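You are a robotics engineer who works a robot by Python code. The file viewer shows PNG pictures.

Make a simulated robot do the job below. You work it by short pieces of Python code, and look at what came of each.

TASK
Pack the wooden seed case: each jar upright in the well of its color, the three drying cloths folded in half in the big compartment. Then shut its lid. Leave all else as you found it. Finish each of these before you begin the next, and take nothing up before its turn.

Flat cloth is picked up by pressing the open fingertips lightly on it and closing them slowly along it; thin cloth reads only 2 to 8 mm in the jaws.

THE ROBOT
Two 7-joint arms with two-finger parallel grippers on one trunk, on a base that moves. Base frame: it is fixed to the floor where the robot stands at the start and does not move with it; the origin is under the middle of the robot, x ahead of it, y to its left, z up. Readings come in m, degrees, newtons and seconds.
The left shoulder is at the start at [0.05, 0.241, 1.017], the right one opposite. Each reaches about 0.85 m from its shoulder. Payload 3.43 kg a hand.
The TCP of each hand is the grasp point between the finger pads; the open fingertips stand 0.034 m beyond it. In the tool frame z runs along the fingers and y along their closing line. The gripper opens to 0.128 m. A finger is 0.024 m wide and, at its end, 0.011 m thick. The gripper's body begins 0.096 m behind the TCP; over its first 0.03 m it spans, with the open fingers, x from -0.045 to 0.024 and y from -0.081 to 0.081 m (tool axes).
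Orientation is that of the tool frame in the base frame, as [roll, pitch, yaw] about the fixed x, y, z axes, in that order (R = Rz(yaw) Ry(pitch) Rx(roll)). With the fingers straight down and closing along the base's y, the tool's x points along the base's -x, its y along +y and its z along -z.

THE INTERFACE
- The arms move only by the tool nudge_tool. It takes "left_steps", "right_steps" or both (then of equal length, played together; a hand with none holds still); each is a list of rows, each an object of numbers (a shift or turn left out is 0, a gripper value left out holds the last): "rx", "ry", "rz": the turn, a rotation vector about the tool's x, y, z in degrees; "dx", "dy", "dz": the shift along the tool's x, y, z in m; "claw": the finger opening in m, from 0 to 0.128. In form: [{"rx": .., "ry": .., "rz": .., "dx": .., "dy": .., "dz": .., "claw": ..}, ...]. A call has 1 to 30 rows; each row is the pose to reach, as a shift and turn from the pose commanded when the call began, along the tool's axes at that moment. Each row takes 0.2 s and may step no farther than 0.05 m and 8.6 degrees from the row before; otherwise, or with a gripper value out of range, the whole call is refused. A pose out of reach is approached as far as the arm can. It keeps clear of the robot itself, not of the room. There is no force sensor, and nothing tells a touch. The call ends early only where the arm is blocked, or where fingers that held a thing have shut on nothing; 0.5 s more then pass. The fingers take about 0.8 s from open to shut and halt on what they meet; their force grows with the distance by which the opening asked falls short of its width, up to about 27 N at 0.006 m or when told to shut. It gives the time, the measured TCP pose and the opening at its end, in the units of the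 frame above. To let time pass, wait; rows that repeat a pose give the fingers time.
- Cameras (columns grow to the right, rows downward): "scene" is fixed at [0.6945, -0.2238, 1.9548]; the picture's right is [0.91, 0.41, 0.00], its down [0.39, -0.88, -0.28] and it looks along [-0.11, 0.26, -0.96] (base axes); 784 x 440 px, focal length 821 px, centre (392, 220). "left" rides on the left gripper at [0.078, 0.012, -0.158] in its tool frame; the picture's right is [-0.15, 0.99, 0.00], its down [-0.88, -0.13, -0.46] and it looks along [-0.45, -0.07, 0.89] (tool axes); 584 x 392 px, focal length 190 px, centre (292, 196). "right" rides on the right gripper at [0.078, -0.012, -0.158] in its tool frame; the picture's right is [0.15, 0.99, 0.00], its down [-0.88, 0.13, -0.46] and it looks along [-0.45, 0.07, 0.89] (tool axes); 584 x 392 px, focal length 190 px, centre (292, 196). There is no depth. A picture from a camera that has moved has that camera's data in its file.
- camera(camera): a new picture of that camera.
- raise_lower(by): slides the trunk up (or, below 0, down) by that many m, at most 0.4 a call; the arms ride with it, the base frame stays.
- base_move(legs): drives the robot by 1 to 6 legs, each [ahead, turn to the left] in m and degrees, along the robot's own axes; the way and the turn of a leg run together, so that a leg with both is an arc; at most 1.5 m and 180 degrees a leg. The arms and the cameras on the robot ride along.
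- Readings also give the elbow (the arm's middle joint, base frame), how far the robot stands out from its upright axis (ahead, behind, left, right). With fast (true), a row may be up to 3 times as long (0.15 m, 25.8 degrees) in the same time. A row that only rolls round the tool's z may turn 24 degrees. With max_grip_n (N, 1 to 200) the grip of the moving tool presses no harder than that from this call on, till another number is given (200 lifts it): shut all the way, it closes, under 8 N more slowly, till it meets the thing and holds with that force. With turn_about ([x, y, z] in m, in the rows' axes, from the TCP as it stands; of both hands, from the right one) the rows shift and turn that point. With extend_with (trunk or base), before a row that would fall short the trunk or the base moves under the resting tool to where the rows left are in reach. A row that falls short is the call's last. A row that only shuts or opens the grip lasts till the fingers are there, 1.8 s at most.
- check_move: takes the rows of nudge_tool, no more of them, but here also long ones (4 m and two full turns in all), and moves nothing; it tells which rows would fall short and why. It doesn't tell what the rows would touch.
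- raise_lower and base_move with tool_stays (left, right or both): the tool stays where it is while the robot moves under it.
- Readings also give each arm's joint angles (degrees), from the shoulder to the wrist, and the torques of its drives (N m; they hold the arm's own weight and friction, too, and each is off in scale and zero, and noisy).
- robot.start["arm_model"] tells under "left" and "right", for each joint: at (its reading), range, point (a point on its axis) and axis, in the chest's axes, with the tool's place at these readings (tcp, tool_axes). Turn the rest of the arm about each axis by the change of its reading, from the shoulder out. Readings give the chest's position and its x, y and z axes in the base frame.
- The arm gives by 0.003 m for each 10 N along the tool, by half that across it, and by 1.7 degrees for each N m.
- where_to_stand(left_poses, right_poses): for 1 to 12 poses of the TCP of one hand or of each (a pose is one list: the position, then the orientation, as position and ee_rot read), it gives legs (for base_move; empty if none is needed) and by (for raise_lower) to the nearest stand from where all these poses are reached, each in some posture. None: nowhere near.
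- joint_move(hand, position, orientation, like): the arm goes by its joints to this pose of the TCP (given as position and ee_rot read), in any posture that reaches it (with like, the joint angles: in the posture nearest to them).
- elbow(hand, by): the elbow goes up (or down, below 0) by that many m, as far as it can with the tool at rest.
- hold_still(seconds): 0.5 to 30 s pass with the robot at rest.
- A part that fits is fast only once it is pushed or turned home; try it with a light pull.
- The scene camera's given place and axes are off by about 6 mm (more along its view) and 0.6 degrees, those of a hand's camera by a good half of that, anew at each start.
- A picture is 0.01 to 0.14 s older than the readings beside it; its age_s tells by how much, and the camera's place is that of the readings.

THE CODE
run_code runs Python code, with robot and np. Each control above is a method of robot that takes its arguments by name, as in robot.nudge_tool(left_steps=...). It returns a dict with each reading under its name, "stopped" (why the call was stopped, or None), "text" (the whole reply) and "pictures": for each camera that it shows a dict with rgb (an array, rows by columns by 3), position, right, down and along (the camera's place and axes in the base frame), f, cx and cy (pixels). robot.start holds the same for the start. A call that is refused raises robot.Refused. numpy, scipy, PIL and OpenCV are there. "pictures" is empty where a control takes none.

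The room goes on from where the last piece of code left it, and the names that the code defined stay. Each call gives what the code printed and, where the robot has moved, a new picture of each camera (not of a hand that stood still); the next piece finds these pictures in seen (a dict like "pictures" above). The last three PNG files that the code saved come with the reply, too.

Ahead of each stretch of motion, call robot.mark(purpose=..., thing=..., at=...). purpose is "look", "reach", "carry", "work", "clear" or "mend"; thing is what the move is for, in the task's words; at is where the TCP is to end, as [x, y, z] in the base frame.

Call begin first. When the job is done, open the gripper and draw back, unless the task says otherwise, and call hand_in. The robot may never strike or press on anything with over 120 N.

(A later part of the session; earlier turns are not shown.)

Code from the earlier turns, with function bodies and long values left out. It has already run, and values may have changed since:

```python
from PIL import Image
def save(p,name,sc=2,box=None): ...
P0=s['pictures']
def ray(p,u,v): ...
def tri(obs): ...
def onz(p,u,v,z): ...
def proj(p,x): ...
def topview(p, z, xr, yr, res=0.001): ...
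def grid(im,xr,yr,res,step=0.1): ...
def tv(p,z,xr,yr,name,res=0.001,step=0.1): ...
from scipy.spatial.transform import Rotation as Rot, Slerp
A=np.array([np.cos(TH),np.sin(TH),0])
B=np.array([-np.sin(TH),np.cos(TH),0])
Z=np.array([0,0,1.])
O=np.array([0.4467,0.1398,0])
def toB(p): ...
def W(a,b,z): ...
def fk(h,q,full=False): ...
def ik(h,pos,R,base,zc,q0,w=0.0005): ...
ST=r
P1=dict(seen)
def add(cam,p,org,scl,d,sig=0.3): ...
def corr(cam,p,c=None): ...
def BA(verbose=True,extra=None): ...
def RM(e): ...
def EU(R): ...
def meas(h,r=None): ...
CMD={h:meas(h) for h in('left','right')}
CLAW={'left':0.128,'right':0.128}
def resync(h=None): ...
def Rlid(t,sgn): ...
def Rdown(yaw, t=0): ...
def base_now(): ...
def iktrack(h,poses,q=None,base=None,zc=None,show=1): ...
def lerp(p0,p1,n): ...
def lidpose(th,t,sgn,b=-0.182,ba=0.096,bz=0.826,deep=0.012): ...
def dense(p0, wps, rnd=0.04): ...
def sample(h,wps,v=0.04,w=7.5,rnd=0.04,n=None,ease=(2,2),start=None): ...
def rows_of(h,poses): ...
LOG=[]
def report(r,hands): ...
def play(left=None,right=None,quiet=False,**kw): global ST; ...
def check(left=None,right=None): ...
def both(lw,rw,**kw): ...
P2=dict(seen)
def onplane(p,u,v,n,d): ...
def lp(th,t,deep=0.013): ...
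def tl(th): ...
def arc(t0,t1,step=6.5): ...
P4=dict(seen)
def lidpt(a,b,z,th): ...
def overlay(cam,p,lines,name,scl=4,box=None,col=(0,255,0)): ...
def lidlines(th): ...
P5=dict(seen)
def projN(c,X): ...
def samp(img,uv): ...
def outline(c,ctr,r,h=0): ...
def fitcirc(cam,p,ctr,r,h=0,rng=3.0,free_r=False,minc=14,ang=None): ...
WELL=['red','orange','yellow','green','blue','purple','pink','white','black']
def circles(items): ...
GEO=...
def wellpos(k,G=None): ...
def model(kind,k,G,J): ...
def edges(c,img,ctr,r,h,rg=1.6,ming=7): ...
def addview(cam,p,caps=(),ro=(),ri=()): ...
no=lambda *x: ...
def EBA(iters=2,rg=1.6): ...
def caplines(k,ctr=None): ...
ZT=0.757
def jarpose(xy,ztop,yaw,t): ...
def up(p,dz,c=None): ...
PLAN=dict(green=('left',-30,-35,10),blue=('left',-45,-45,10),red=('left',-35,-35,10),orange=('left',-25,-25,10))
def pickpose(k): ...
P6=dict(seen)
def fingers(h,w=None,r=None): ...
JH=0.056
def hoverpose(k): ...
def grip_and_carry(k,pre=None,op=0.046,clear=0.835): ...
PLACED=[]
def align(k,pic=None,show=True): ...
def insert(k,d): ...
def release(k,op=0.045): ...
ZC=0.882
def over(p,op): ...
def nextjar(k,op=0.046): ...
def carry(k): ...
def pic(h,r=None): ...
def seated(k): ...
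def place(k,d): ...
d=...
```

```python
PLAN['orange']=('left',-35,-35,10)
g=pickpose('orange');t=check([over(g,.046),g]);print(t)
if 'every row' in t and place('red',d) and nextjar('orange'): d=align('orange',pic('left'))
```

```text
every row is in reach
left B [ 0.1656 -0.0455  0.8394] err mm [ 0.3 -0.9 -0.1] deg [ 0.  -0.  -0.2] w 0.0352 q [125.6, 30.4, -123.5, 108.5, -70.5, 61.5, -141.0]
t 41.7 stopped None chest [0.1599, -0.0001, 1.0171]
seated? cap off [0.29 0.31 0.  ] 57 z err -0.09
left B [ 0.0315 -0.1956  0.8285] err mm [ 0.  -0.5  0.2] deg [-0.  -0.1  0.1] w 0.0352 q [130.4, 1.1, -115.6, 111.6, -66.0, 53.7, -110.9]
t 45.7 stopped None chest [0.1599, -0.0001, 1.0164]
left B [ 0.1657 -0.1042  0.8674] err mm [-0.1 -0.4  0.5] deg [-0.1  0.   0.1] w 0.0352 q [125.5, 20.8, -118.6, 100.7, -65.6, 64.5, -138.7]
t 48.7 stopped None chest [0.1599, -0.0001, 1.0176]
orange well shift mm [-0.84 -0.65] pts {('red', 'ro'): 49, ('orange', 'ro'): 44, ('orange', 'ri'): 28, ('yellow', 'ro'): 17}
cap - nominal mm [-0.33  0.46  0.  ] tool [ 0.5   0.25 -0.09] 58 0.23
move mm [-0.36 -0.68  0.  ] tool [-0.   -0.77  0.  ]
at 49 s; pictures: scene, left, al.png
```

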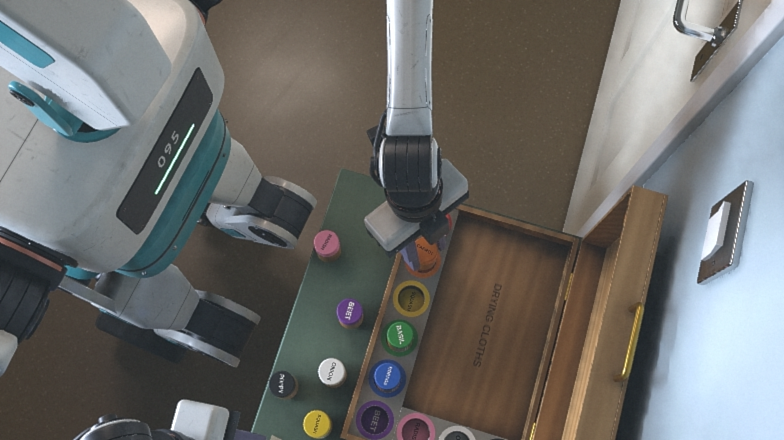

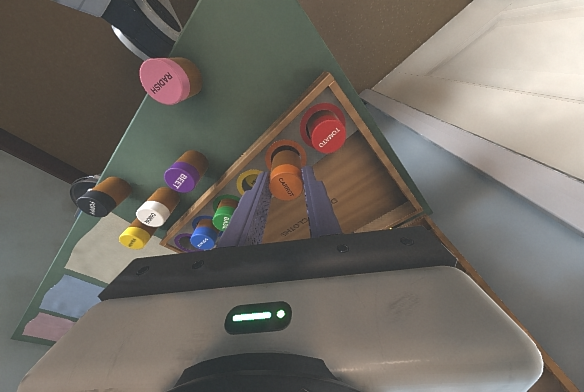

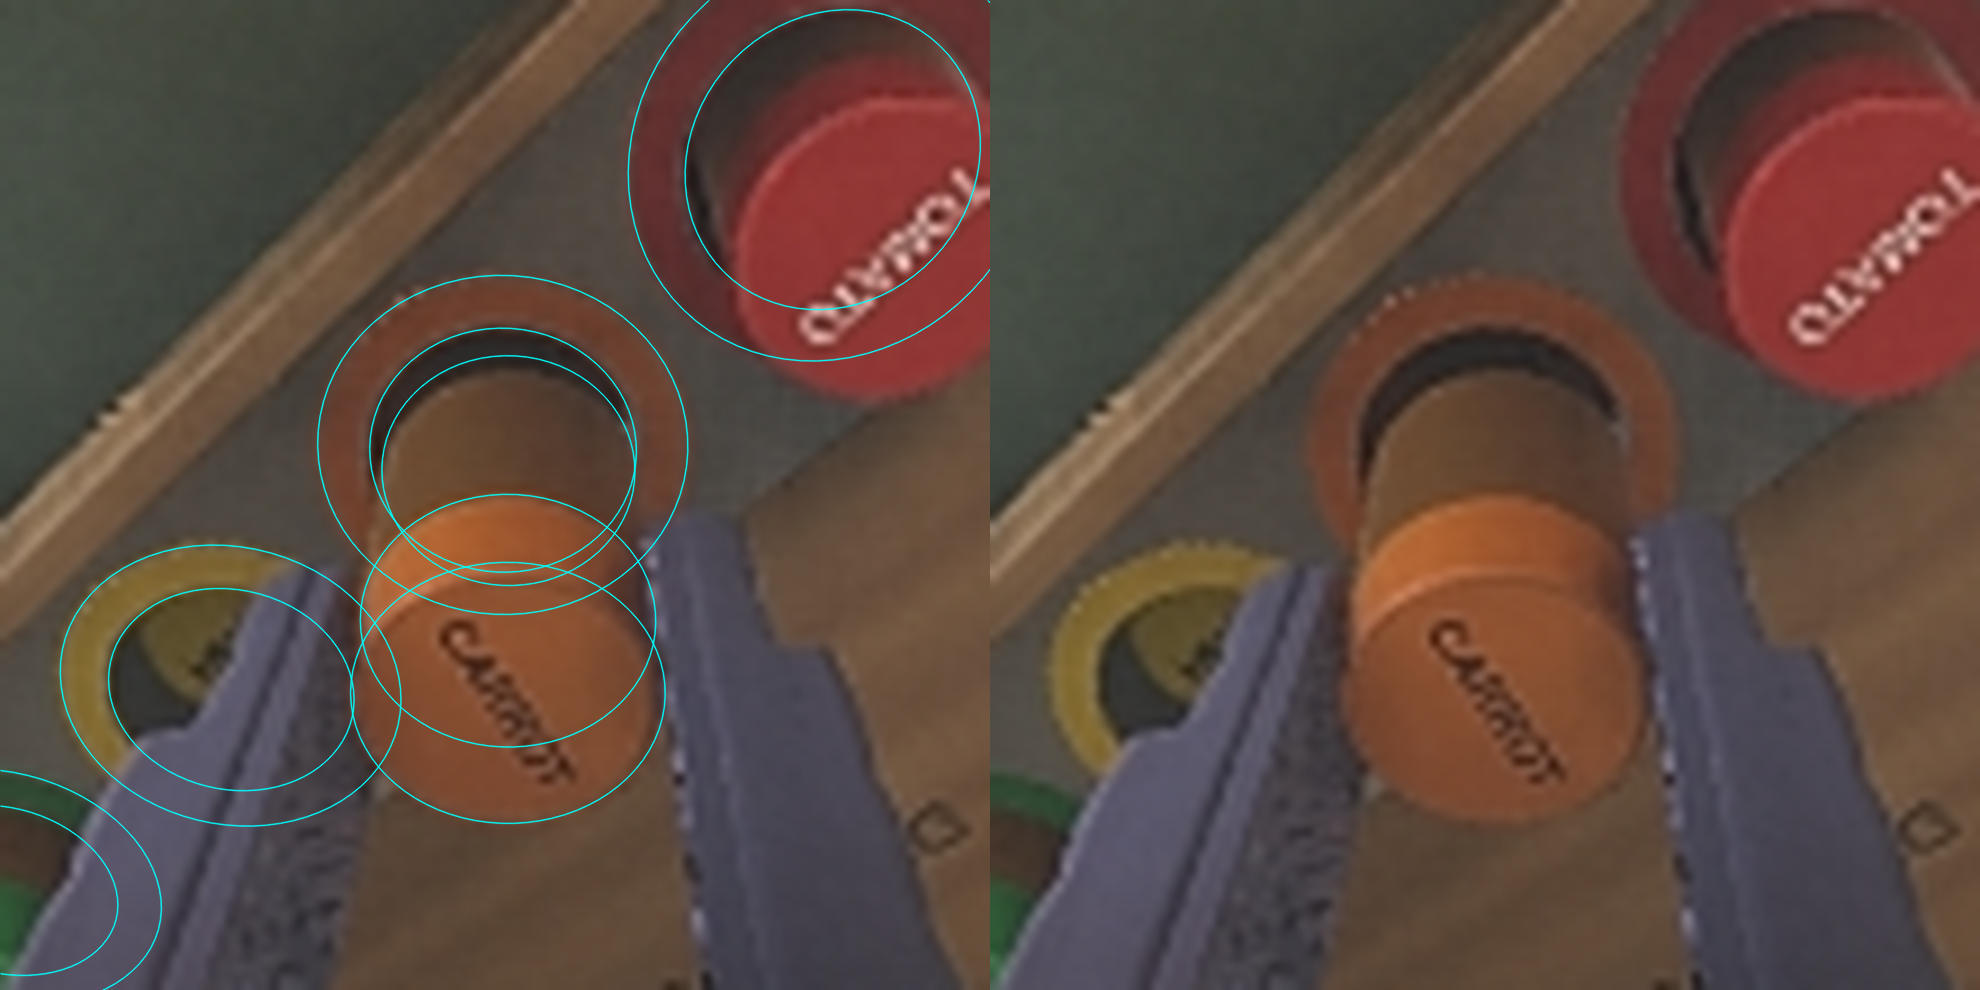

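```python
PLAN.update(black=('right',0,0,20),white=('right',3,3,20),pink=('right',28,8,12),purple=('right',15,5,12),yellow=('right',5,18,12))
park=(W(0.05,0.13,0.95),Rlid(0,-1),0.045)
ps=[]
for k in ['black','white','pink','purple','yellow']:
    g=pickpose(k);hv=hoverpose(k);ps+=[over(g,.046),g,up(hv,0.05),up(hv,-0.028)]
iktrack('right',ps)
print(check([over(CMD['left'],.045),park],ps))
iktrack('left',lerp(CMD['left'],park,5));
```

```text
0 [ 137.   55. -117.  141.  -83.   73. -105.] 0.0
1 [ 134.   50. -128.  141.  -93.   64. -101.] 0.0083
2 [ 113.   19. -112.   58.  -74.   73. -151.] 0.0
3 [ 107.   20. -115.   63.  -78.   64. -147.] 0.0
4 [ 128.   44. -113.  128.  -85.   71. -109.] 0.0
5 [ 122.   43. -117.  130.  -96.   66. -103.] 0.0
6 [ 115.   30. -108.   79.  -80.   74. -143.] 0.0
7 [ 109.   31. -111.   83.  -86.   66. -139.] 0.0
8 [ 122.   16.  -99.  119.  -74.   71. -114.] 0.0
9 [ 117.   14. -105.  122.  -82.   66. -110.] 0.0
10 [ 117.   34. -106.   85.  -75.   81. -146.] 0.0
11 [ 110.   35. -110.   90.  -81.   73. -143.] 0.0
12 [ 120.   28. -104.  116.  -76.   74. -118.] 0.0
13 [ 115.   27. -108.  118.  -84.   69. -114.] 0.0
14 [ 121.   41. -106.  101.  -75.   82. -135.] 0.0
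15 [ 114.   42. -111.  105.  -83.   73. -131.] 0.0
16 [ 122.   55. -108.  120.  -80.   81. -129.] 0.0
17 [ 116.   55. -112.  123.  -87.   75. -127.] 0.0
18 [ 117.   16.  -99.   92.  -74.   80. -131.] 0.0
19 [ 110.   16. -105.   96.  -81.   72. -127.] 0.0
every row is in reach
0 [ 134.   26. -123.  109.  -62.   65. -115.] 0.0
1 [ 142.   32. -129.  115.  -58.   67.  -94.] 0.0
2 [ 151.   37. -135.  120.  -54.   70.  -75.] 0.0
3 [ 161.   43. -143.  123.  -50.   74.  -57.] 0.0
4 [ 167.   55. -144.  124.  -51.   86.  -35.] 0.0
at 49 s; pictures: scene
```

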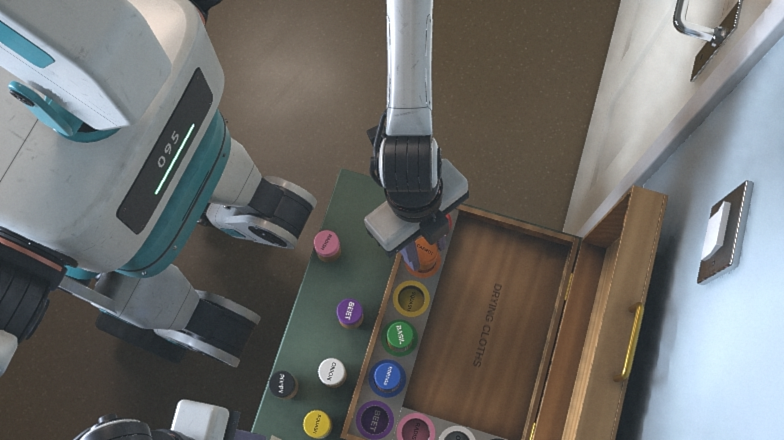

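```python
PLAN.update(black=('right',0,0,16),white=('right',3,3,14))
park=(W(0.09,0.11,0.93),Rlid(0,-1),0.045)
if place('orange',d):
    g=pickpose('black')
    robot.mark(purpose="reach",thing="black jar",at=list(g[0]))
    l=sample('left',[over(CMD['left'],.045),park],rnd=0.016,w=8)
    r_=sample('right',[over(g,.048),g+(.048,)],rnd=0.03,ease=(2,3),n=len(l))
    r=play(l+[l[-1]],r_+[g+(0.0,)],max_grip_n=14)
    if not r['stopped'] and 0.030<r['right_gripper_width']<0.039 and carry('black'): d=align('black',pic('right'))
```

```text
left B [ 0.1655 -0.1043  0.8391] err mm [0.  0.2 0.4] deg [-0.1  0.   0.1] w 0.0352 q [122.9, 20.4, -120.2, 101.9, -68.9, 61.4, -136.7]
t 50.1 stopped None chest [0.1599, -0.0001, 1.0176]
seated? cap off [-0.06  0.26  0.  ] 56 z err 0.41
left B [0.0902 0.11   0.9305] err mm [ 0.2 -0.   0.5] deg [-0.1 -0.  -0.1] w 0.0451 q [143.7, 56.7, -123.5, 118.4, -59.9, 89.6, -29.7]
right B [ 0.0261 -0.3344  0.8277] err mm [ 0.6  0.1 -0. ] deg [0.1 0.2 0.1] w 0.0352 q [131.2, 51.4, -124.3, 139.6, -89.8, 67.2, -103.7]
t 55.7 stopped None chest [0.1599, -0.0001, 1.0159]
STOPPED t: 58.5
left_position: [0.5221, 0.2605, 0.9303]
left_ee_rot: [180.0, -0.2, -82.9]
left_gripper_width: 0.0451
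left_joint angles: [143.7, 56.7, -123.5, 118.5, -60.0, 89.6, -29.6]
left_joint torques: [12.23, -5.78, 4.58, -1.46, -0.1, 0.15, 0.05]
left_elbow: [0.329, 0.491, 1.158]
right_position: [0.782, -0.1601, 0.9147]
right_ee_rot: [179.6, 15.2, -172.3]
right_gripper_width: 0.0352
right_joint angles: [117.1, 22.3, -114.9, 66.7, -69.3, 74.9, -148.3]
right_joint torques: [19.53, 0.11, 4.73, -4.88, -0.13, -0.34, 0.05]
right_elbow: [0.475, -0.343, 1.143]
right joints allow a turn about the tool's z of: [330.0, -20.0]
trunk travel left (down, up): [-0.187, 0.214]
robot x, y, heading: [0.1579, 0.0004, -0.2]
stands out: [0.65, 0.28, 0.56, 0.42]
chest position: [0.1598, 0.0001, 1.0162]
chest axes: [[1.0, -0.0014, 0.0001], [0.0014, 1.0, -0.0003], [-0.0001, 0.0003, 1.0]]
stopped in row 12 (right hand): the arm was blocked; the commanded pose is now the measured one
right B [ 0.2951 -0.3396  0.9147] err mm [-44.6  -1.6  48.3] deg [0.3 0.8 0.6] w 0.0352 q [117.1, 22.3, -114.9, 66.7, -69.3, 74.9, -148.3]
t 58.5 stopped stopped in row 12 (right hand): the arm was blocked; the commanded pose is now the measured one chest [0.1598, 0.0001, 1.0162]
at 58 s; pictures: scene, right, left
```

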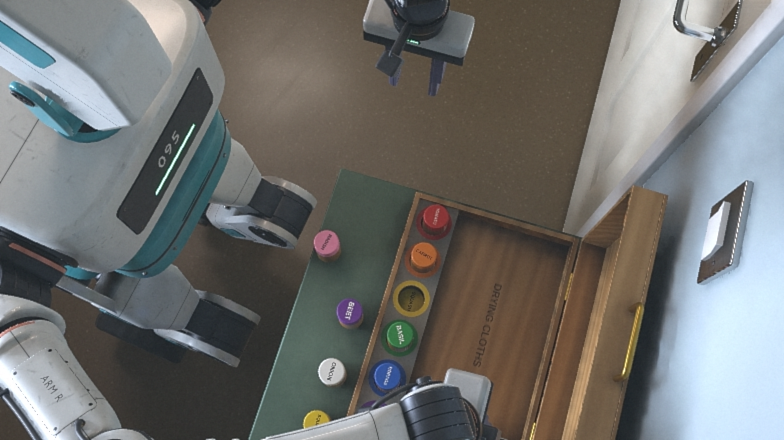

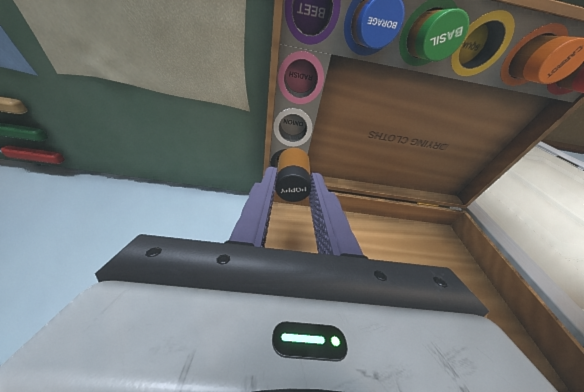

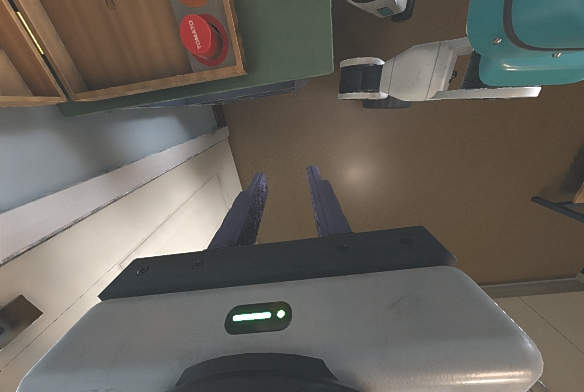

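```python
P8=dict(seen);resync('right')
g=pickpose('black');hv=hoverpose('black');dz=0.843-ZT
tr=sample('right',[up(g,dz),(np.r_[hv[0][:2],g[0][2]+dz],hv[1]),hv],rnd=[0.018,0.015],ease=(2,3),start=g+(0.0,))
for i,p in enumerate(tr): print(i+1,toB(p[0]))
a=P6['scene']['rgb'].astype(int);b=P8['scene']['rgb'].astype(int)
Image.fromarray(np.concatenate([P6['scene']['rgb'][160:,320:700],P8['scene']['rgb'][160:,320:700],np.clip(np.abs(a-b)*4,0,255).astype(np.uint8)[160:,320:700]],1)).resize((1140*3//2,280*3//2),Image.LANCZOS).save('a.png')
def boxl(pos,R,x0,x1,y0,y1,z0,z1):
    c=lambda x,y,z:pos+R@np.array([x,y,z])
    return [[c(x0,y0,z),c(x1,y0,z),c(x1,y1,z),c(x0,y1,z),c(x0,y0,z)] for z in(z0,z1)]+[[c(x,y,z0),c(x,y,z1)] for x in(x0,x1) for y in(y0,y1)]
pos,R=np.array([0.583,0.1192,1.0035]),RM([179.9,-0.1,180.0])
overlay('scene',P1['scene'],boxl(pos,R,-.045,.024,-.081,.081,-.096,-.126),'b.png',6,(330,0,490,230))
pos,R=meas('left')
overlay('scene',P8['scene'],boxl(pos,R,-.045,.024,-.081,.081,-.096,-.126),'c.png',6,(340,0,500,110))
```

```text
1 [ 0.0255 -0.3344  0.8403]
2 [ 0.0255 -0.3344  0.8656]
3 [ 0.0265 -0.3345  0.9033]
4 [ 0.0597 -0.3354  0.9137]
5 [ 0.0976 -0.3365  0.9137]
6 [ 0.1354 -0.3376  0.9137]
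7 [ 0.1732 -0.3387  0.9137]
8 [ 0.211  -0.3398  0.9137]
9 [ 0.2488 -0.3409  0.9137]
10 [ 0.2866 -0.342   0.9137]
11 [ 0.3245 -0.3431  0.9137]
12 [ 0.3395 -0.3436  0.8948]
13 [ 0.3395 -0.3436  0.8758]
14 [ 0.3395 -0.3436  0.8664]
at 58 s; pictures: a.png, b.png, c.png
```

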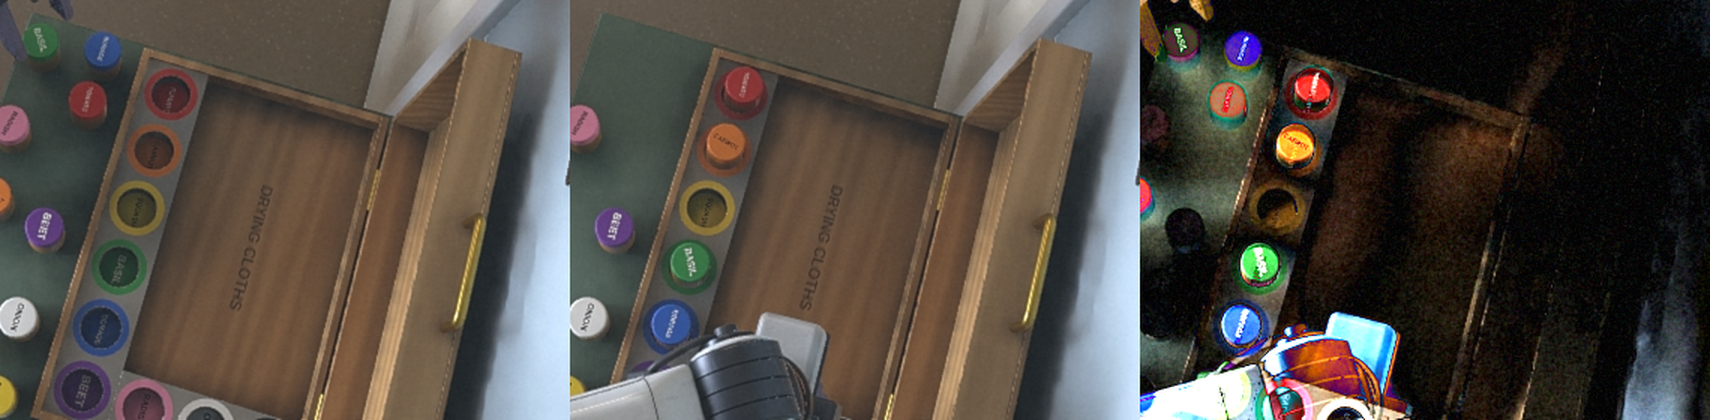

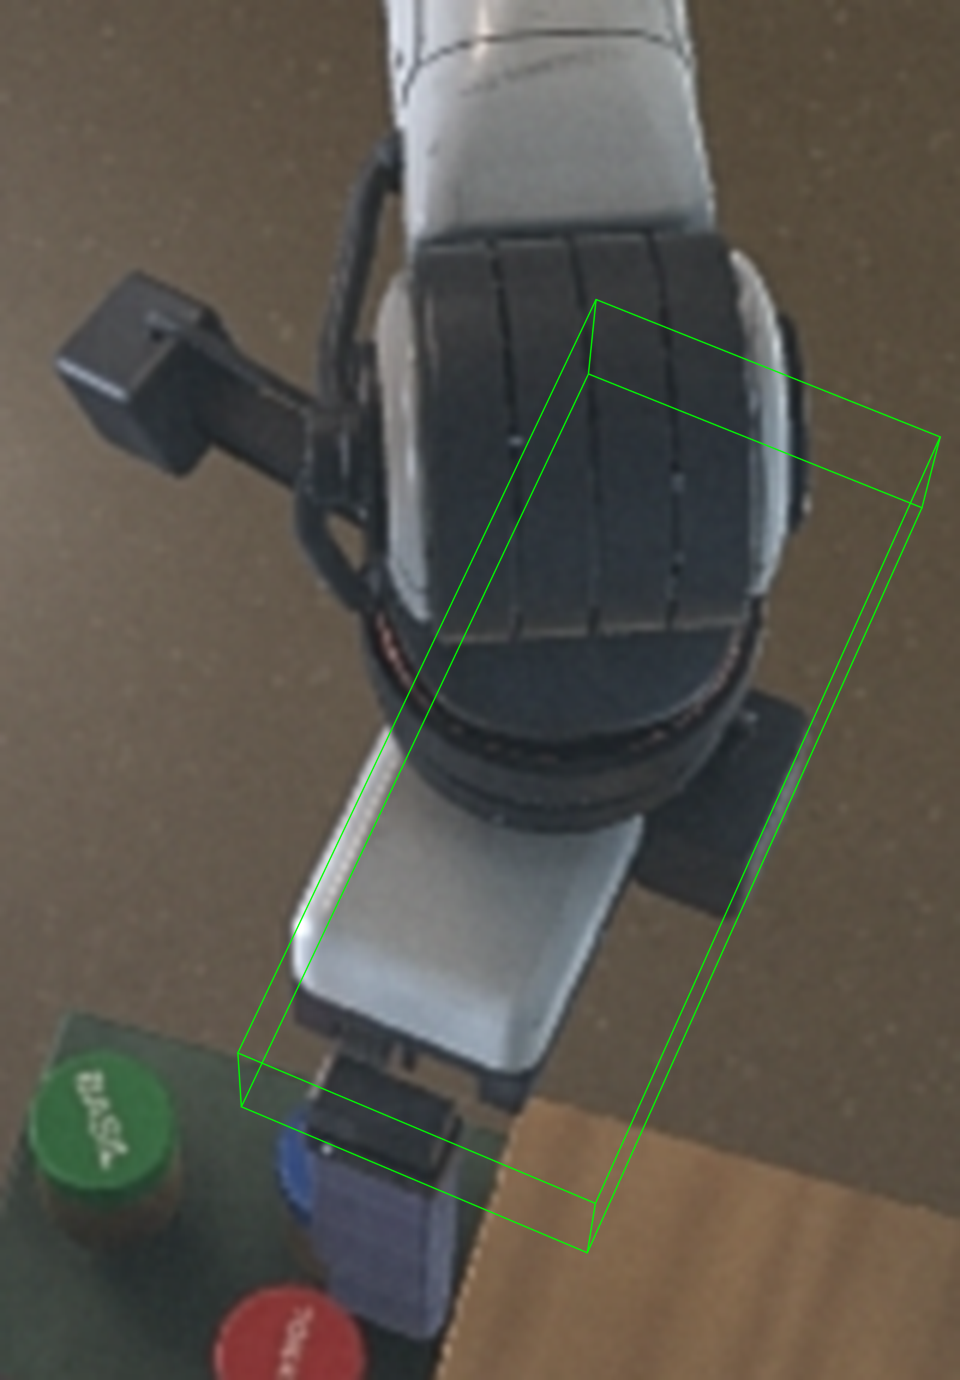

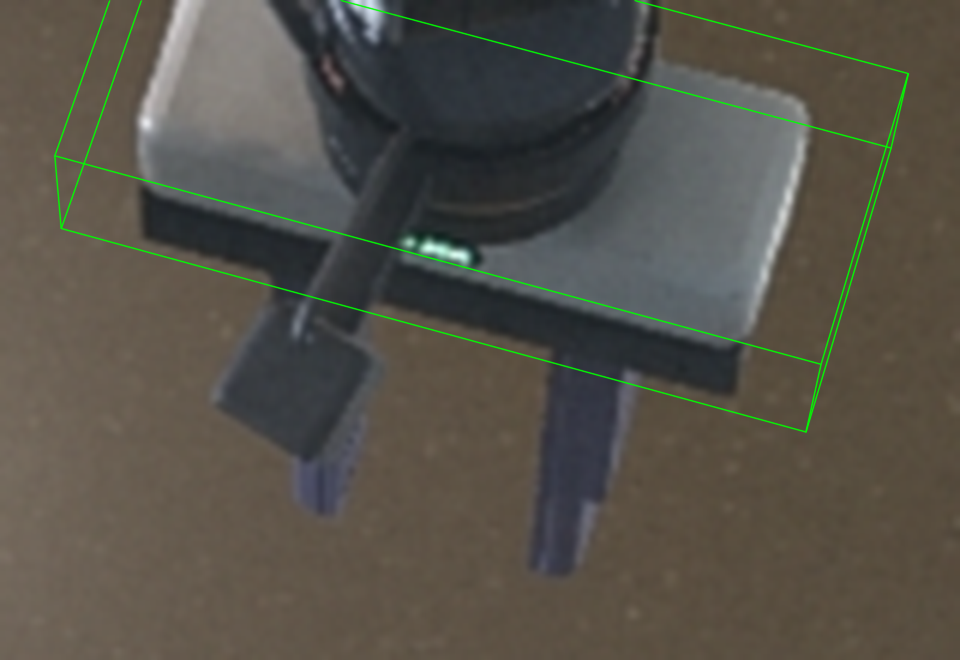

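```python
wallA=A;wd=A@W(0.455,0,0)
c=corr('left',P4['left'])
for uv in[(78,2),(100,13),(84,11),(165,1),(195,3)]: print(uv,toB(onplane(c,*uv,wallA,wd)))
c=corr('right',P1['right'])
for uv in[(2,350),(14,350)]: print(uv,toB(onplane(c,*uv,wallA,wd)))
save(P4['left'],'a.png',5,(0,0,300,100))
save(P1['right'],'b.png',5,(0,260,200,392))
save(P2['right'],'c.png',4,(0,150,300,392))
print([ (x['t'],x['stopped']) for x in LOG[-3:]])
iktrack('right',tr,q=np.array([131.2, 51.4, -124.3, 139.6, -89.8, 67.2, -103.7]));
```

```text
(78, 2) [ 0.455  -0.3911  1.1392]
(100, 13) [ 0.455  -0.3828  1.1237]
(84, 11) [ 0.455  -0.3835  1.1377]
(165, 1) [ 0.455  -0.401   1.0467]
(195, 3) [ 0.455  -0.4028  1.0067]
(2, 350) [ 0.455  -0.8772  1.0278]
(14, 350) [ 0.455  -0.8541  1.0276]
[(50.6, None), (55.7, None), (58.5, 'stopped in row 12 (right hand): the arm was blocked; the commanded pose is now the measured one')]
0 [ 133.   52. -123.  139.  -87.   68. -105.] 0.0
1 [ 136.   52. -120.  138.  -82.   71. -107.] 0.0
2 [ 140.   53. -117.  135.  -74.   75. -111.] 0.0
3 [ 138.   50. -117.  128.  -74.   75. -116.] 0.0
4 [ 135.   46. -117.  120.  -74.   74. -120.] 0.0
5 [ 132.   42. -117.  112.  -75.   73. -124.] 0.0
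6 [ 128.   38. -117.  103.  -74.   73. -129.] 0.0
7 [ 125.   34. -116.   94.  -73.   73. -134.] 0.0
8 [ 122.   30. -116.   83.  -72.   73. -139.] 0.0
9 [ 118.   24. -115.   71.  -71.   74. -145.] 0.0
10 [ 114.   18. -114.   56.  -70.   76. -153.] 0.0
11 [ 111.   15. -114.   51.  -70.   75. -155.] 0.0
12 [ 109.   16. -115.   53.  -71.   73. -154.] 0.0
13 [ 109.   16. -115.   53.  -71.   72. -154.] 0.0
at 58 s; pictures: a.png, b.png, c.png
```

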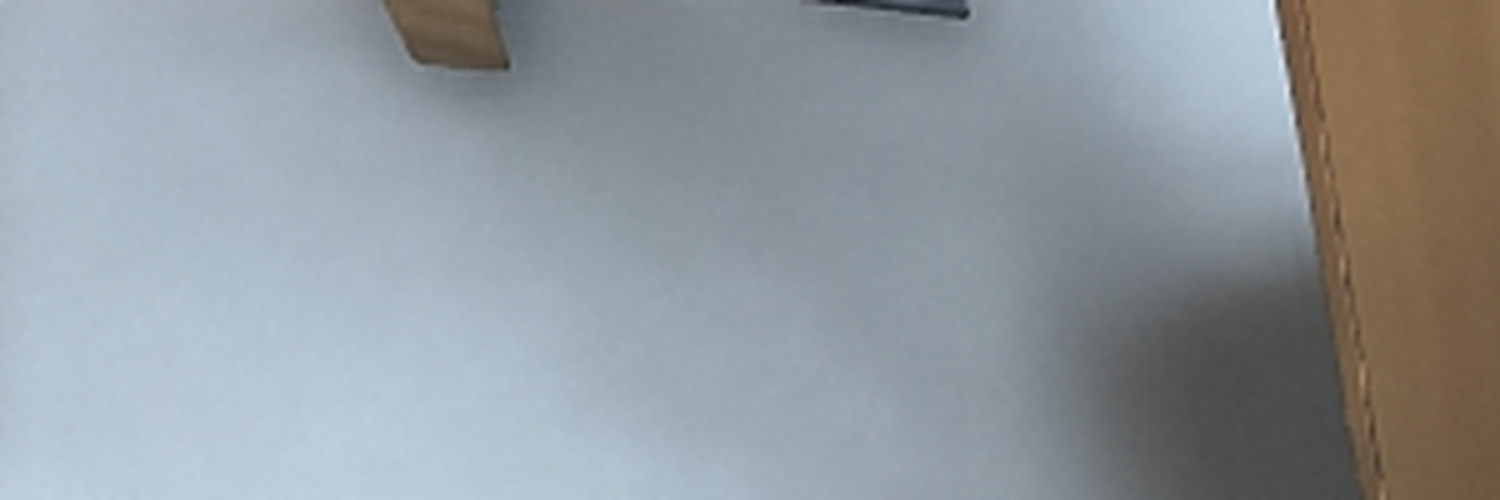

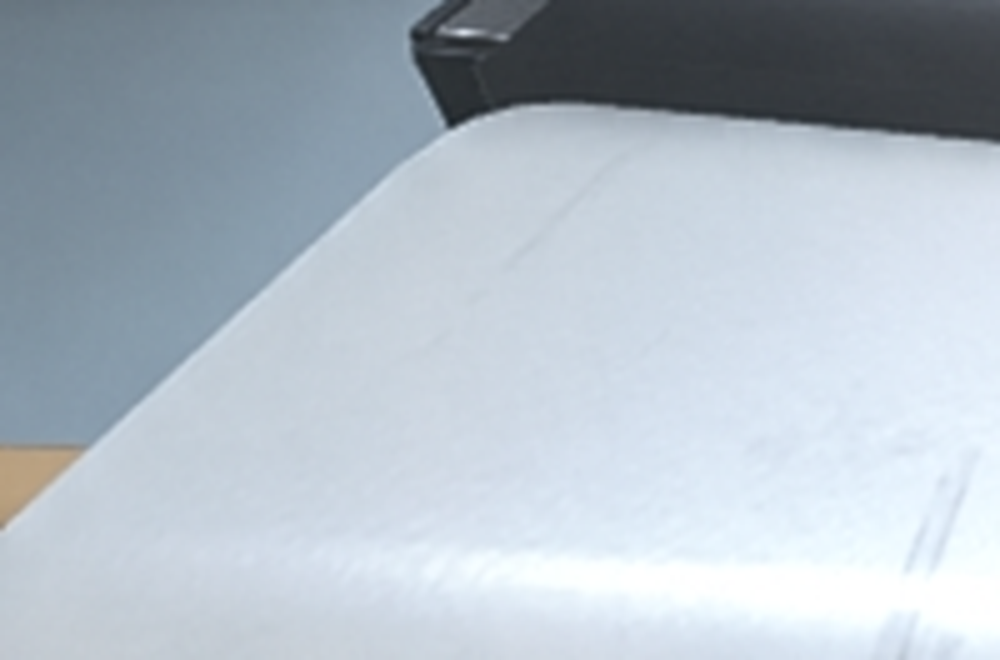

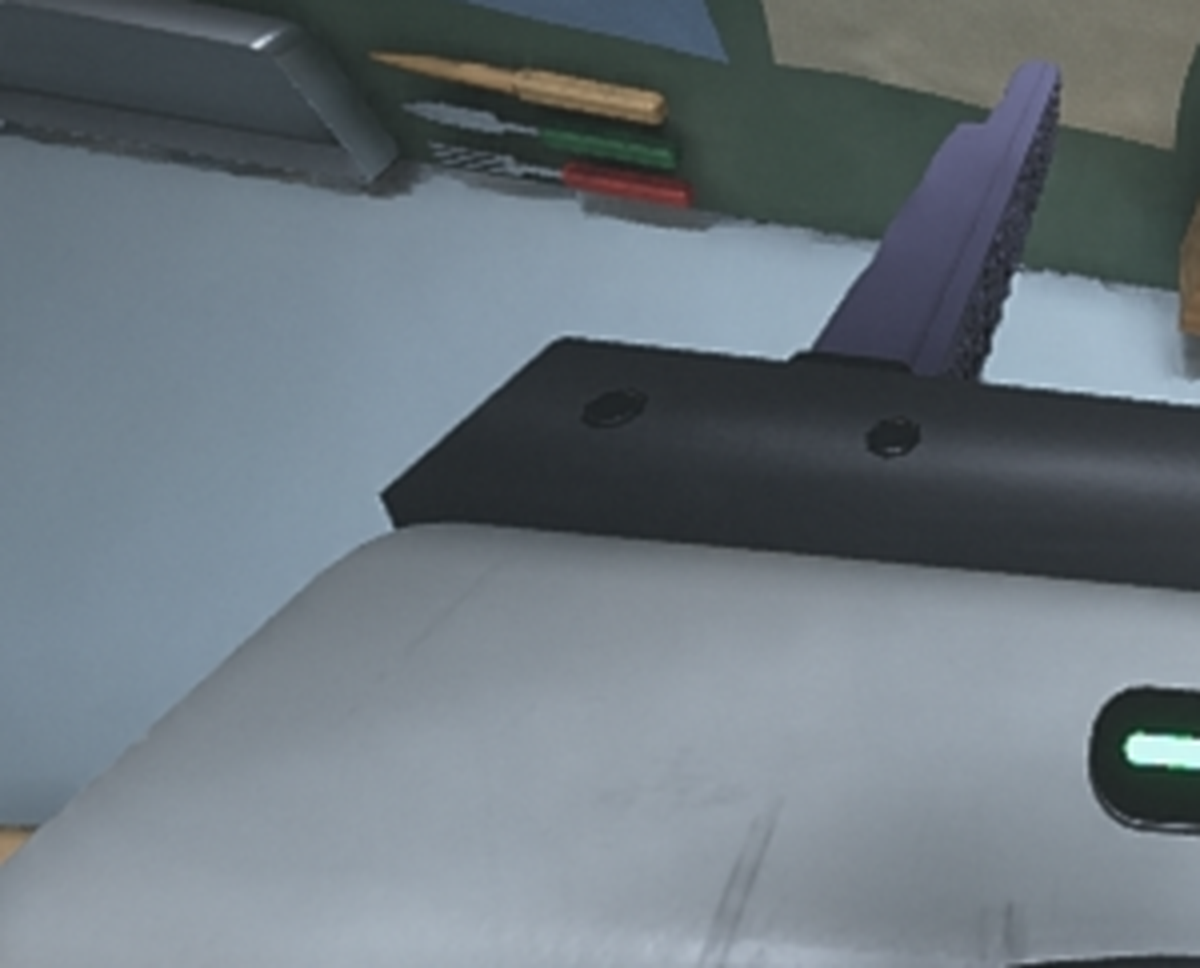

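```python
for nm,p,uv in[('P1',P1['right'],(4,349.4)),('P2',P2['right'],(3,357)),('P5',P5['right'],(3,357))]:
    c=corr('right',p);print(nm,'cam',toB(c['position']))
    for a in(0.25,0.28,0.3,0.32,0.35,0.4,0.455): print('  a',a,toB(onplane(c,*uv,A,A@W(a,0,0))))
c=corr('left',P4['left']);print('P4 cam',toB(c['position']))
for uv in[(77,0),(99,0),(83,12.5),(102,14),(161,0),(194,3.5)]: print(uv,toB(onplane(c,*uv,B,B@W(0,-0.383,0))),toB(onplane(c,*uv,wallA,wd)))
save(P0['right'],'a.png',3,(0,230,300,392))
save(P0['left'],'b.png',3,(0,230,300,392))
save(P8['right'],'c.png',2.5)
for h in('right',):
    x,R,pts=fk(h,ST[h+'_joint angles'],True);print([toB(np.array(p)+ST['chest position']) for p in pts])
```

```text
P1 cam [ 0.0054 -0.3144  1.2206]
  a 0.25 [ 0.25   -0.6192  1.1152]
  a 0.28 [ 0.28   -0.6566  1.1022]
  a 0.3 [ 0.3    -0.6815  1.0936]
  a 0.32 [ 0.32   -0.7065  1.085 ]
  a 0.35 [ 0.35   -0.7438  1.072 ]
  a 0.4 [ 0.4    -0.8062  1.0505]
  a 0.455 [ 0.455  -0.8747  1.0268]
P2 cam [-0.0651 -0.4723  1.1184]
  a 0.25 [ 0.25   -0.7067  1.1221]
  a 0.28 [ 0.28   -0.7291  1.1225]
  a 0.3 [ 0.3    -0.7439  1.1227]
  a 0.32 [ 0.32   -0.7588  1.1229]
  a 0.35 [ 0.35   -0.7811  1.1233]
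  a 0.4 [ 0.4    -0.8183  1.1239]
  a 0.455 [ 0.455  -0.8593  1.1245]
P5 cam [-0.0651 -0.4723  1.1184]
  a 0.25 [ 0.25   -0.7067  1.1221]
  a 0.28 [ 0.28   -0.7291  1.1224]
  a 0.3 [ 0.3    -0.7439  1.1227]
  a 0.32 [ 0.32   -0.7588  1.1229]
  a 0.35 [ 0.35   -0.7811  1.1233]
  a 0.4 [ 0.4    -0.8184  1.1238]
  a 0.455 [ 0.455  -0.8593  1.1245]
P4 cam [ 0.0884 -0.2571  1.1444]
(77, 0) [ 0.4287 -0.383   1.1396] [ 0.455  -0.3927  1.1392]
(99, 0) [ 0.4237 -0.383   1.1212] [ 0.455  -0.3948  1.119 ]
(83, 12.5) [ 0.4579 -0.383   1.1393] [ 0.455  -0.382   1.1393]
(102, 14) [ 0.458 -0.383  1.122] [ 0.455  -0.382   1.1222]
(161, 0) [ 0.4079 -0.383   1.0633] [ 0.455  -0.4016  1.0513]
(194, 3.5) [ 0.4067 -0.383   1.0263] [ 0.455  -0.4021  1.0084]
[array([-0.2747, -0.2842,  1.0162]), array([-0.2828, -0.3481,  1.0162]), array([-0.2112, -0.3927,  1.0554]), array([-0.0322, -0.4814,  1.1425]), array([ 0.0593, -0.4466,  1.1487]), array([ 0.2337, -0.3411,  1.1419]), array([ 0.248 , -0.3406,  1.0888])]
at 58 s; pictures: a.png, b.png, c.png
```

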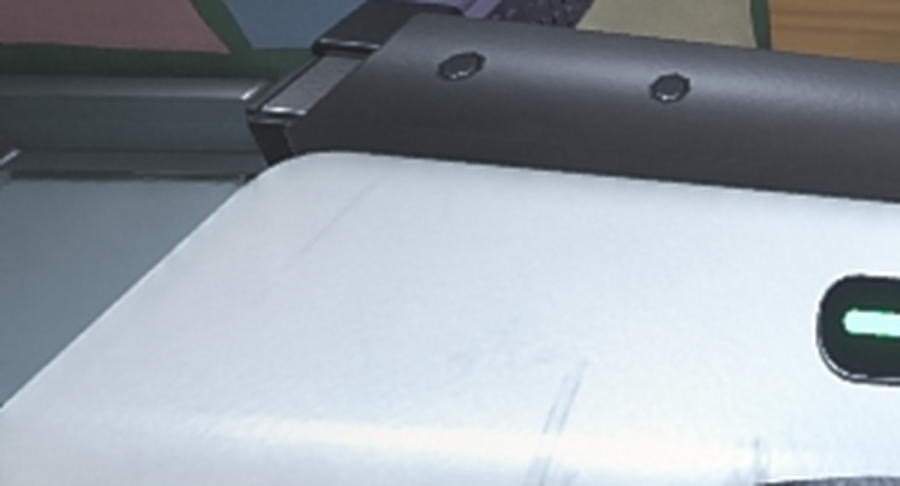

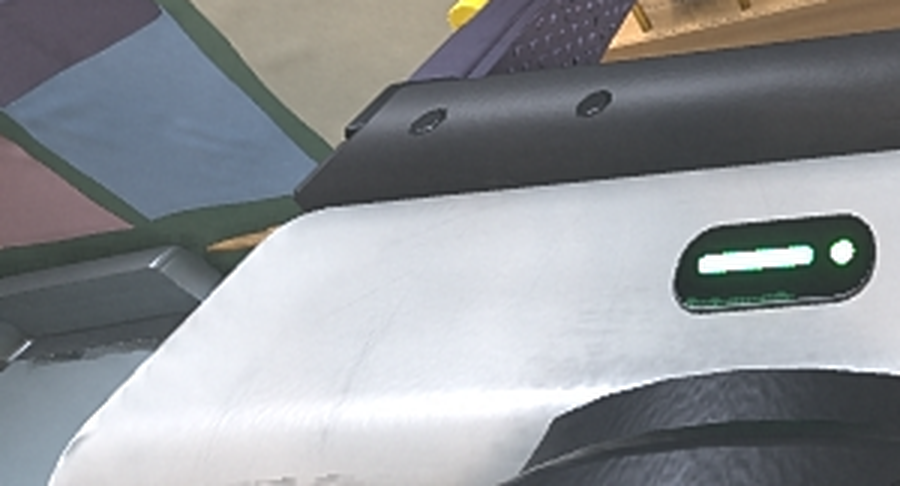

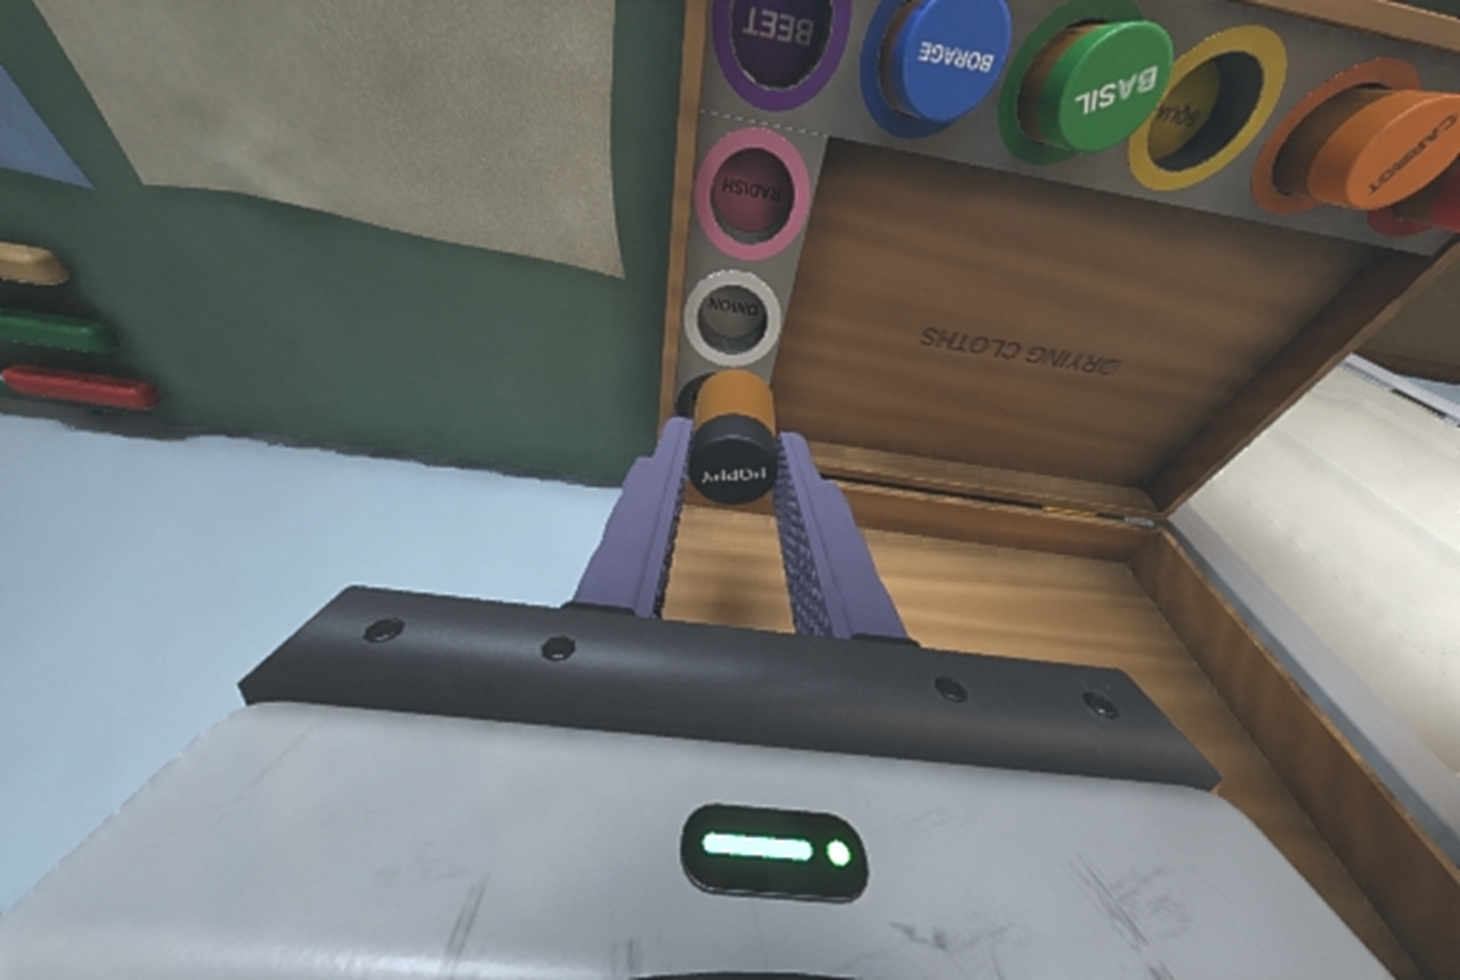

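```python
OBST={'shelf':((0.232,0.46),(-1.3,-0.380),(1.120,1.45)),'bracket':((0.30,0.46),(-0.425,-0.398),(1.0,1.125)),
 'wall':((0.452,0.6),(-2,1),(0,2)),'rwall':((-2,1),(-1.5,-1.29),(0,2)),
 'lidR':((0.380,0.43),(-0.381,-0.371),(0.794,1.045)),'lidL':((0.380,0.43),(-0.02,-0.009),(0.794,1.045)),'lidT':((0.386,0.435),(-0.381,-0.009),(1.033,1.045)),'lidB':((0.412,0.435),(-0.381,-0.009),(0.794,1.045))}
def toBN(P): D=np.asarray(P)-O;return np.stack([D@A,D@B,D[...,2]],-1)
def sdbox(Pb,bx):
    lo=np.array([b[0] for b in bx]);hi=np.array([b[1] for b in bx]);d=np.maximum(lo-Pb,Pb-hi)
    return np.linalg.norm(np.maximum(d,0),axis=-1)+np.minimum(d.max(-1),0)
def spheres(h,q,base,zc,claw=0.04):
    x,R,pts=fk(h,q,True);Rb=Rot.from_euler('z',base[2],degrees=True).as_matrix();o=np.array([base[0],base[1],zc])
    x=Rb@x+o;R=Rb@R;pts=[Rb@p+o for p in pts];out=[]
    for u in np.linspace(0,1,7): out.append((*(pts[1]+(pts[3]-pts[1])*u),0.055))
    for u in np.linspace(0,1,12): out.append((*(pts[3]+(pts[5]-pts[3])*u),0.05 if u<0.35 else 0.033))
    out.append((*pts[5],0.045))
    for z in(-0.2,-0.175,-0.155): out.append((*(x+R@[0,0,z]),0.034))
    for y in np.linspace(-0.055,0.055,7):
        for z in(-0.107,-0.135):
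            for xx in(-0.012,0.012): out.append((*(x+R@[xx,y,z]),0.014))
    for y in(-.01,.01):
        for z in(-0.107,-0.13): out.append((*(x+R@[-0.035,y,z]),0.013))
    sy=0.012 if h=='left' else -0.012
    out.append((*(x+R@[0.08,sy,-0.168]),0.02));out.append((*(x+R@[0.05,sy/2,-0.17]),0.012))
    for sg in(1,-1):
        for z in np.linspace(-0.09,0.026,8):
            for xx in(-.005,.005): out.append((*(x+R@[xx,sg*(claw/2+0.007),z]),0.008))
    return np.array(out)
def clear(h,poses,q=None,base=None,zc=None,show=1,obst=None):
    b,z=base_now();base=base or b;zc=zc or z;obst=obst or OBST
    res=iktrack(h,poses,q=q,base=base,zc=zc,show=0);SP=[];worst={}
    for i,((qq,e),p) in enumerate(zip(res,poses)):
        sp=spheres(h,qq,base,zc,p[2] if len(p)>2 and p[2] else 0.036);SP.append(sp);Pb=toBN(sp[:,:3])
        ds={n:(sdbox(Pb,bx)-sp[:,3]).min() for n,bx in obst.items()};n=min(ds,key=ds.get)
        for k,v in ds.items():
            if v<worst.get(k,(9,))[0]: worst[k]=(round(float(v),3),i)
        if show and(i%show==0 or i==len(poses)-1): print(i,np.round(qq),'ikerr',round(e,4),n,round(ds[n],3))
    print(h,'worst',{k:v for k,v in worst.items() if v[0]<0.08},'max ikerr',round(max(e for _,e in res),4))
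    return res,SP
clear('right',[CMD['right']])
for yaw in(-25,-32,-40):
    PLAN['black']=('right',0,yaw,16);hv=hoverpose('black')
    mid=jarpose(W(0.296,-0.333,0),GEO['zw']+JH+0.018,yaw,16)
    tr=sample('right',[mid,up(hv,0.006),hv],v=0.025,w=6,rnd=[0.01,0.005])
    print(yaw);clear('right',tr+[up(hv,-0.028)],show=2)
```

```text
0 [ 117.   22. -115.   67.  -69.   75. -148.] ikerr 0.0 shelf -0.007
right worst {'shelf': (-0.007, 0), 'bracket': (0.007, 0), 'lidR': (0.065, 0), 'lidT': (0.072, 0)} max ikerr 0.0
-25
0 [ 117.   22. -115.   67.  -70.   75. -146.] ikerr 0.0 shelf -0.004
2 [ 117.   21. -118.   69.  -71.   73. -135.] ikerr 0.0 shelf 0.01
4 [ 117.   18. -120.   69.  -72.   73. -122.] ikerr 0.0 shelf 0.026
6 [ 113.   13. -120.   57.  -71.   74. -124.] ikerr 0.0 bracket 0.018
8 [ 110.   10. -120.   50.  -71.   74. -128.] ikerr 0.0 bracket 0.005
9 [ 108.   11. -121.   51.  -72.   71. -126.] ikerr 0.0 bracket 0.02
right worst {'shelf': (-0.004, 0), 'bracket': (0.005, 8), 'lidR': (0.032, 9), 'lidT': (0.04, 7), 'lidB': (0.042, 8)} max ikerr 0.0
-32
0 [ 117.   22. -115.   67.  -70.   75. -146.] ikerr 0.0 shelf -0.004
2 [ 118.   21. -117.   68.  -71.   74. -135.] ikerr 0.0 shelf 0.009
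4 [ 118.   18. -120.   69.  -71.   74. -122.] ikerr 0.0 shelf 0.025
6 [ 116.   14. -122.   64.  -71.   74. -112.] ikerr 0.0 shelf 0.034
8 [ 111.    9. -121.   48.  -70.   76. -121.] ikerr 0.0 bracket 0.015
10 [ 108.    9. -122.   49.  -71.   73. -120.] ikerr 0.0 bracket 0.025
right worst {'shelf': (-0.004, 0), 'bracket': (0.009, 0), 'lidR': (0.033, 10), 'lidT': (0.036, 8), 'lidB': (0.04, 9)} max ikerr 0.0
-40
0 [ 117.   22. -115.   67.  -70.   75. -146.] ikerr 0.0 shelf -0.004
2 [ 118.   20. -117.   68.  -70.   74. -134.] ikerr 0.0 shelf 0.01
4 [ 118.   18. -120.   68.  -71.   74. -121.] ikerr 0.0 shelf 0.026
6 [ 117.   15. -122.   66.  -71.   75. -109.] ikerr 0.0 shelf 0.038
8 [ 113.    9. -122.   53.  -70.   77. -110.] ikerr 0.0 shelf 0.031
10 [ 109.    6. -122.   43.  -70.   78. -115.] ikerr 0.0 bracket 0.022
11 [ 107.    6. -123.   45.  -71.   75. -113.] ikerr 0.0 bracket 0.032
right worst {'shelf': (-0.004, 0), 'bracket': (0.009, 0), 'wall': (0.075, 10), 'lidR': (0.034, 11), 'lidT': (0.029, 9), 'lidB': (0.035, 10)} max ikerr 0.0
at 58 s; pictures: none, as the robot has not moved
```

```python
yaw=-38;PLAN['black']=('right',0,yaw,16);hv=hoverpose('black')
mid=jarpose(W(0.296,-0.333,0),GEO['zw']+JH+0.018,yaw+5,16)
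tr=sample('right',[mid,up(hv,0.006),hv],v=0.022,w=6,rnd=[0.01,0.005])
t=check(None,tr+[up(hv,-0.028)]);print(t)
if 'every row' in t:
    robot.mark(purpose="mend",thing="black jar (round the shelf corner to its well)",at=list(hv[0]))
    r=play(right=tr)
    if not r['stopped']: d=align('black',pic('right'))
```

```text
every row is in reach
right B [ 0.3402 -0.3406  0.8657] err mm [-0.6 -1.2 -0.7] deg [ 0.1  0.2 -0. ] w 0.0352 q [108.9, 7.0, -120.3, 44.6, -71.3, 78.0, -116.1]
t 60.8 stopped None chest [0.16, -0.0002, 1.0162]
Traceback (most recent call last):
  File "code38", line 9, in <module>
    if not r['stopped']: d=align('black',pic('right'))
                           ~~~~~^^^^^^^^^^^^^^^^^^^^^^
  File "code25", line 28, in align
    res=least_squares(f,sh,loss='cauchy',f_scale=0.3,x_scale=1e-3);sh=res.x
  File "code25", line 27, in f
    def f(x): return np.concatenate([((outline(c,wellpos(j)+np.r_[x,0],GEO[kind])-e)*n).sum(1)[ok]*(1.5 if j==k else 1) for j,kind,e,n,ok in D])
                     ~~~~~~~~~~~~~~^^^^^^^^^^^^^^^^^^^^^^^^^^^^^^^^^^^^^^^^^^^^^^^^^^^^^^^^^^^^^^^^^^^^^^^^^^^^^^^^^^^^^^^^^^^^^^^^^^^^^^^^^^^^^
ValueError: need at least one array to concatenate
at 61 s; pictures: scene, right
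```

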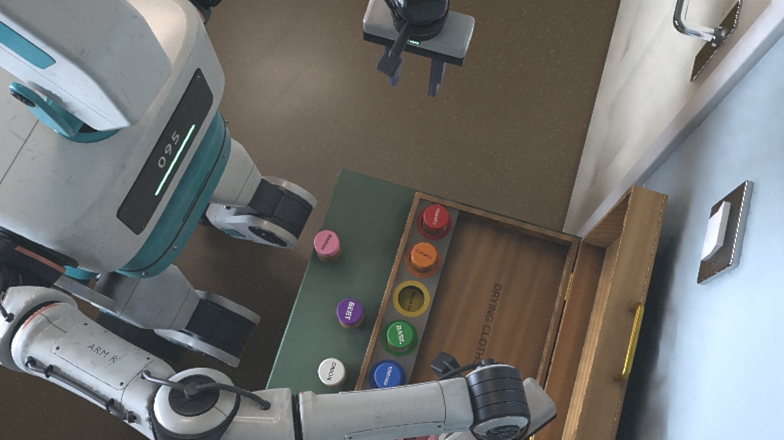

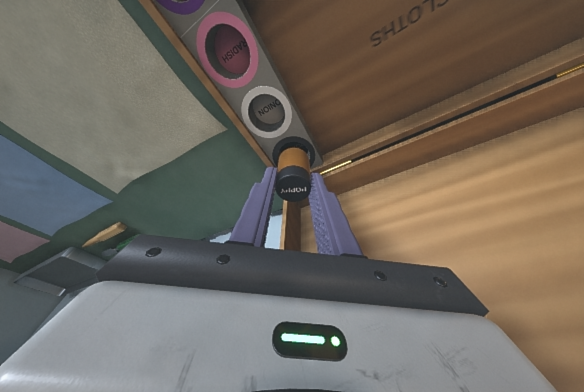

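```python
p=seen['right'];print(ST['pictures'].keys())
c=corr('right',p);print(c['position'],proj(c,wellpos('black')),proj(c,wellpos('white')),PLACED)
q=pic('right');print(q['position'],q['rgb'].shape,np.abs(q['rgb'].astype(int)-p['rgb']).mean())
x=edges(c,p['rgb'],wellpos('white'),GEO['ro'],0,rg=1.8,ming=4);print(x[2].sum())
ls=sum([circles([(wellpos(j),GEO['ro']),(wellpos(j),GEO['ri'])]) for j in WELL],[])
overlay('right',p,ls+fingers('right'),'a.png',6,(180,0,380,230))
```

```text
dict_keys([])
[ 0.7206 -0.1052  0.9936] [295.0812 157.1403] [267.6416 114.0877] ['green', 'blue', 'red', 'orange']
[ 0.7199 -0.1054  0.998 ] (392, 584, 3) 6.8574719271270155
72
at 61 s; pictures: a.png
```

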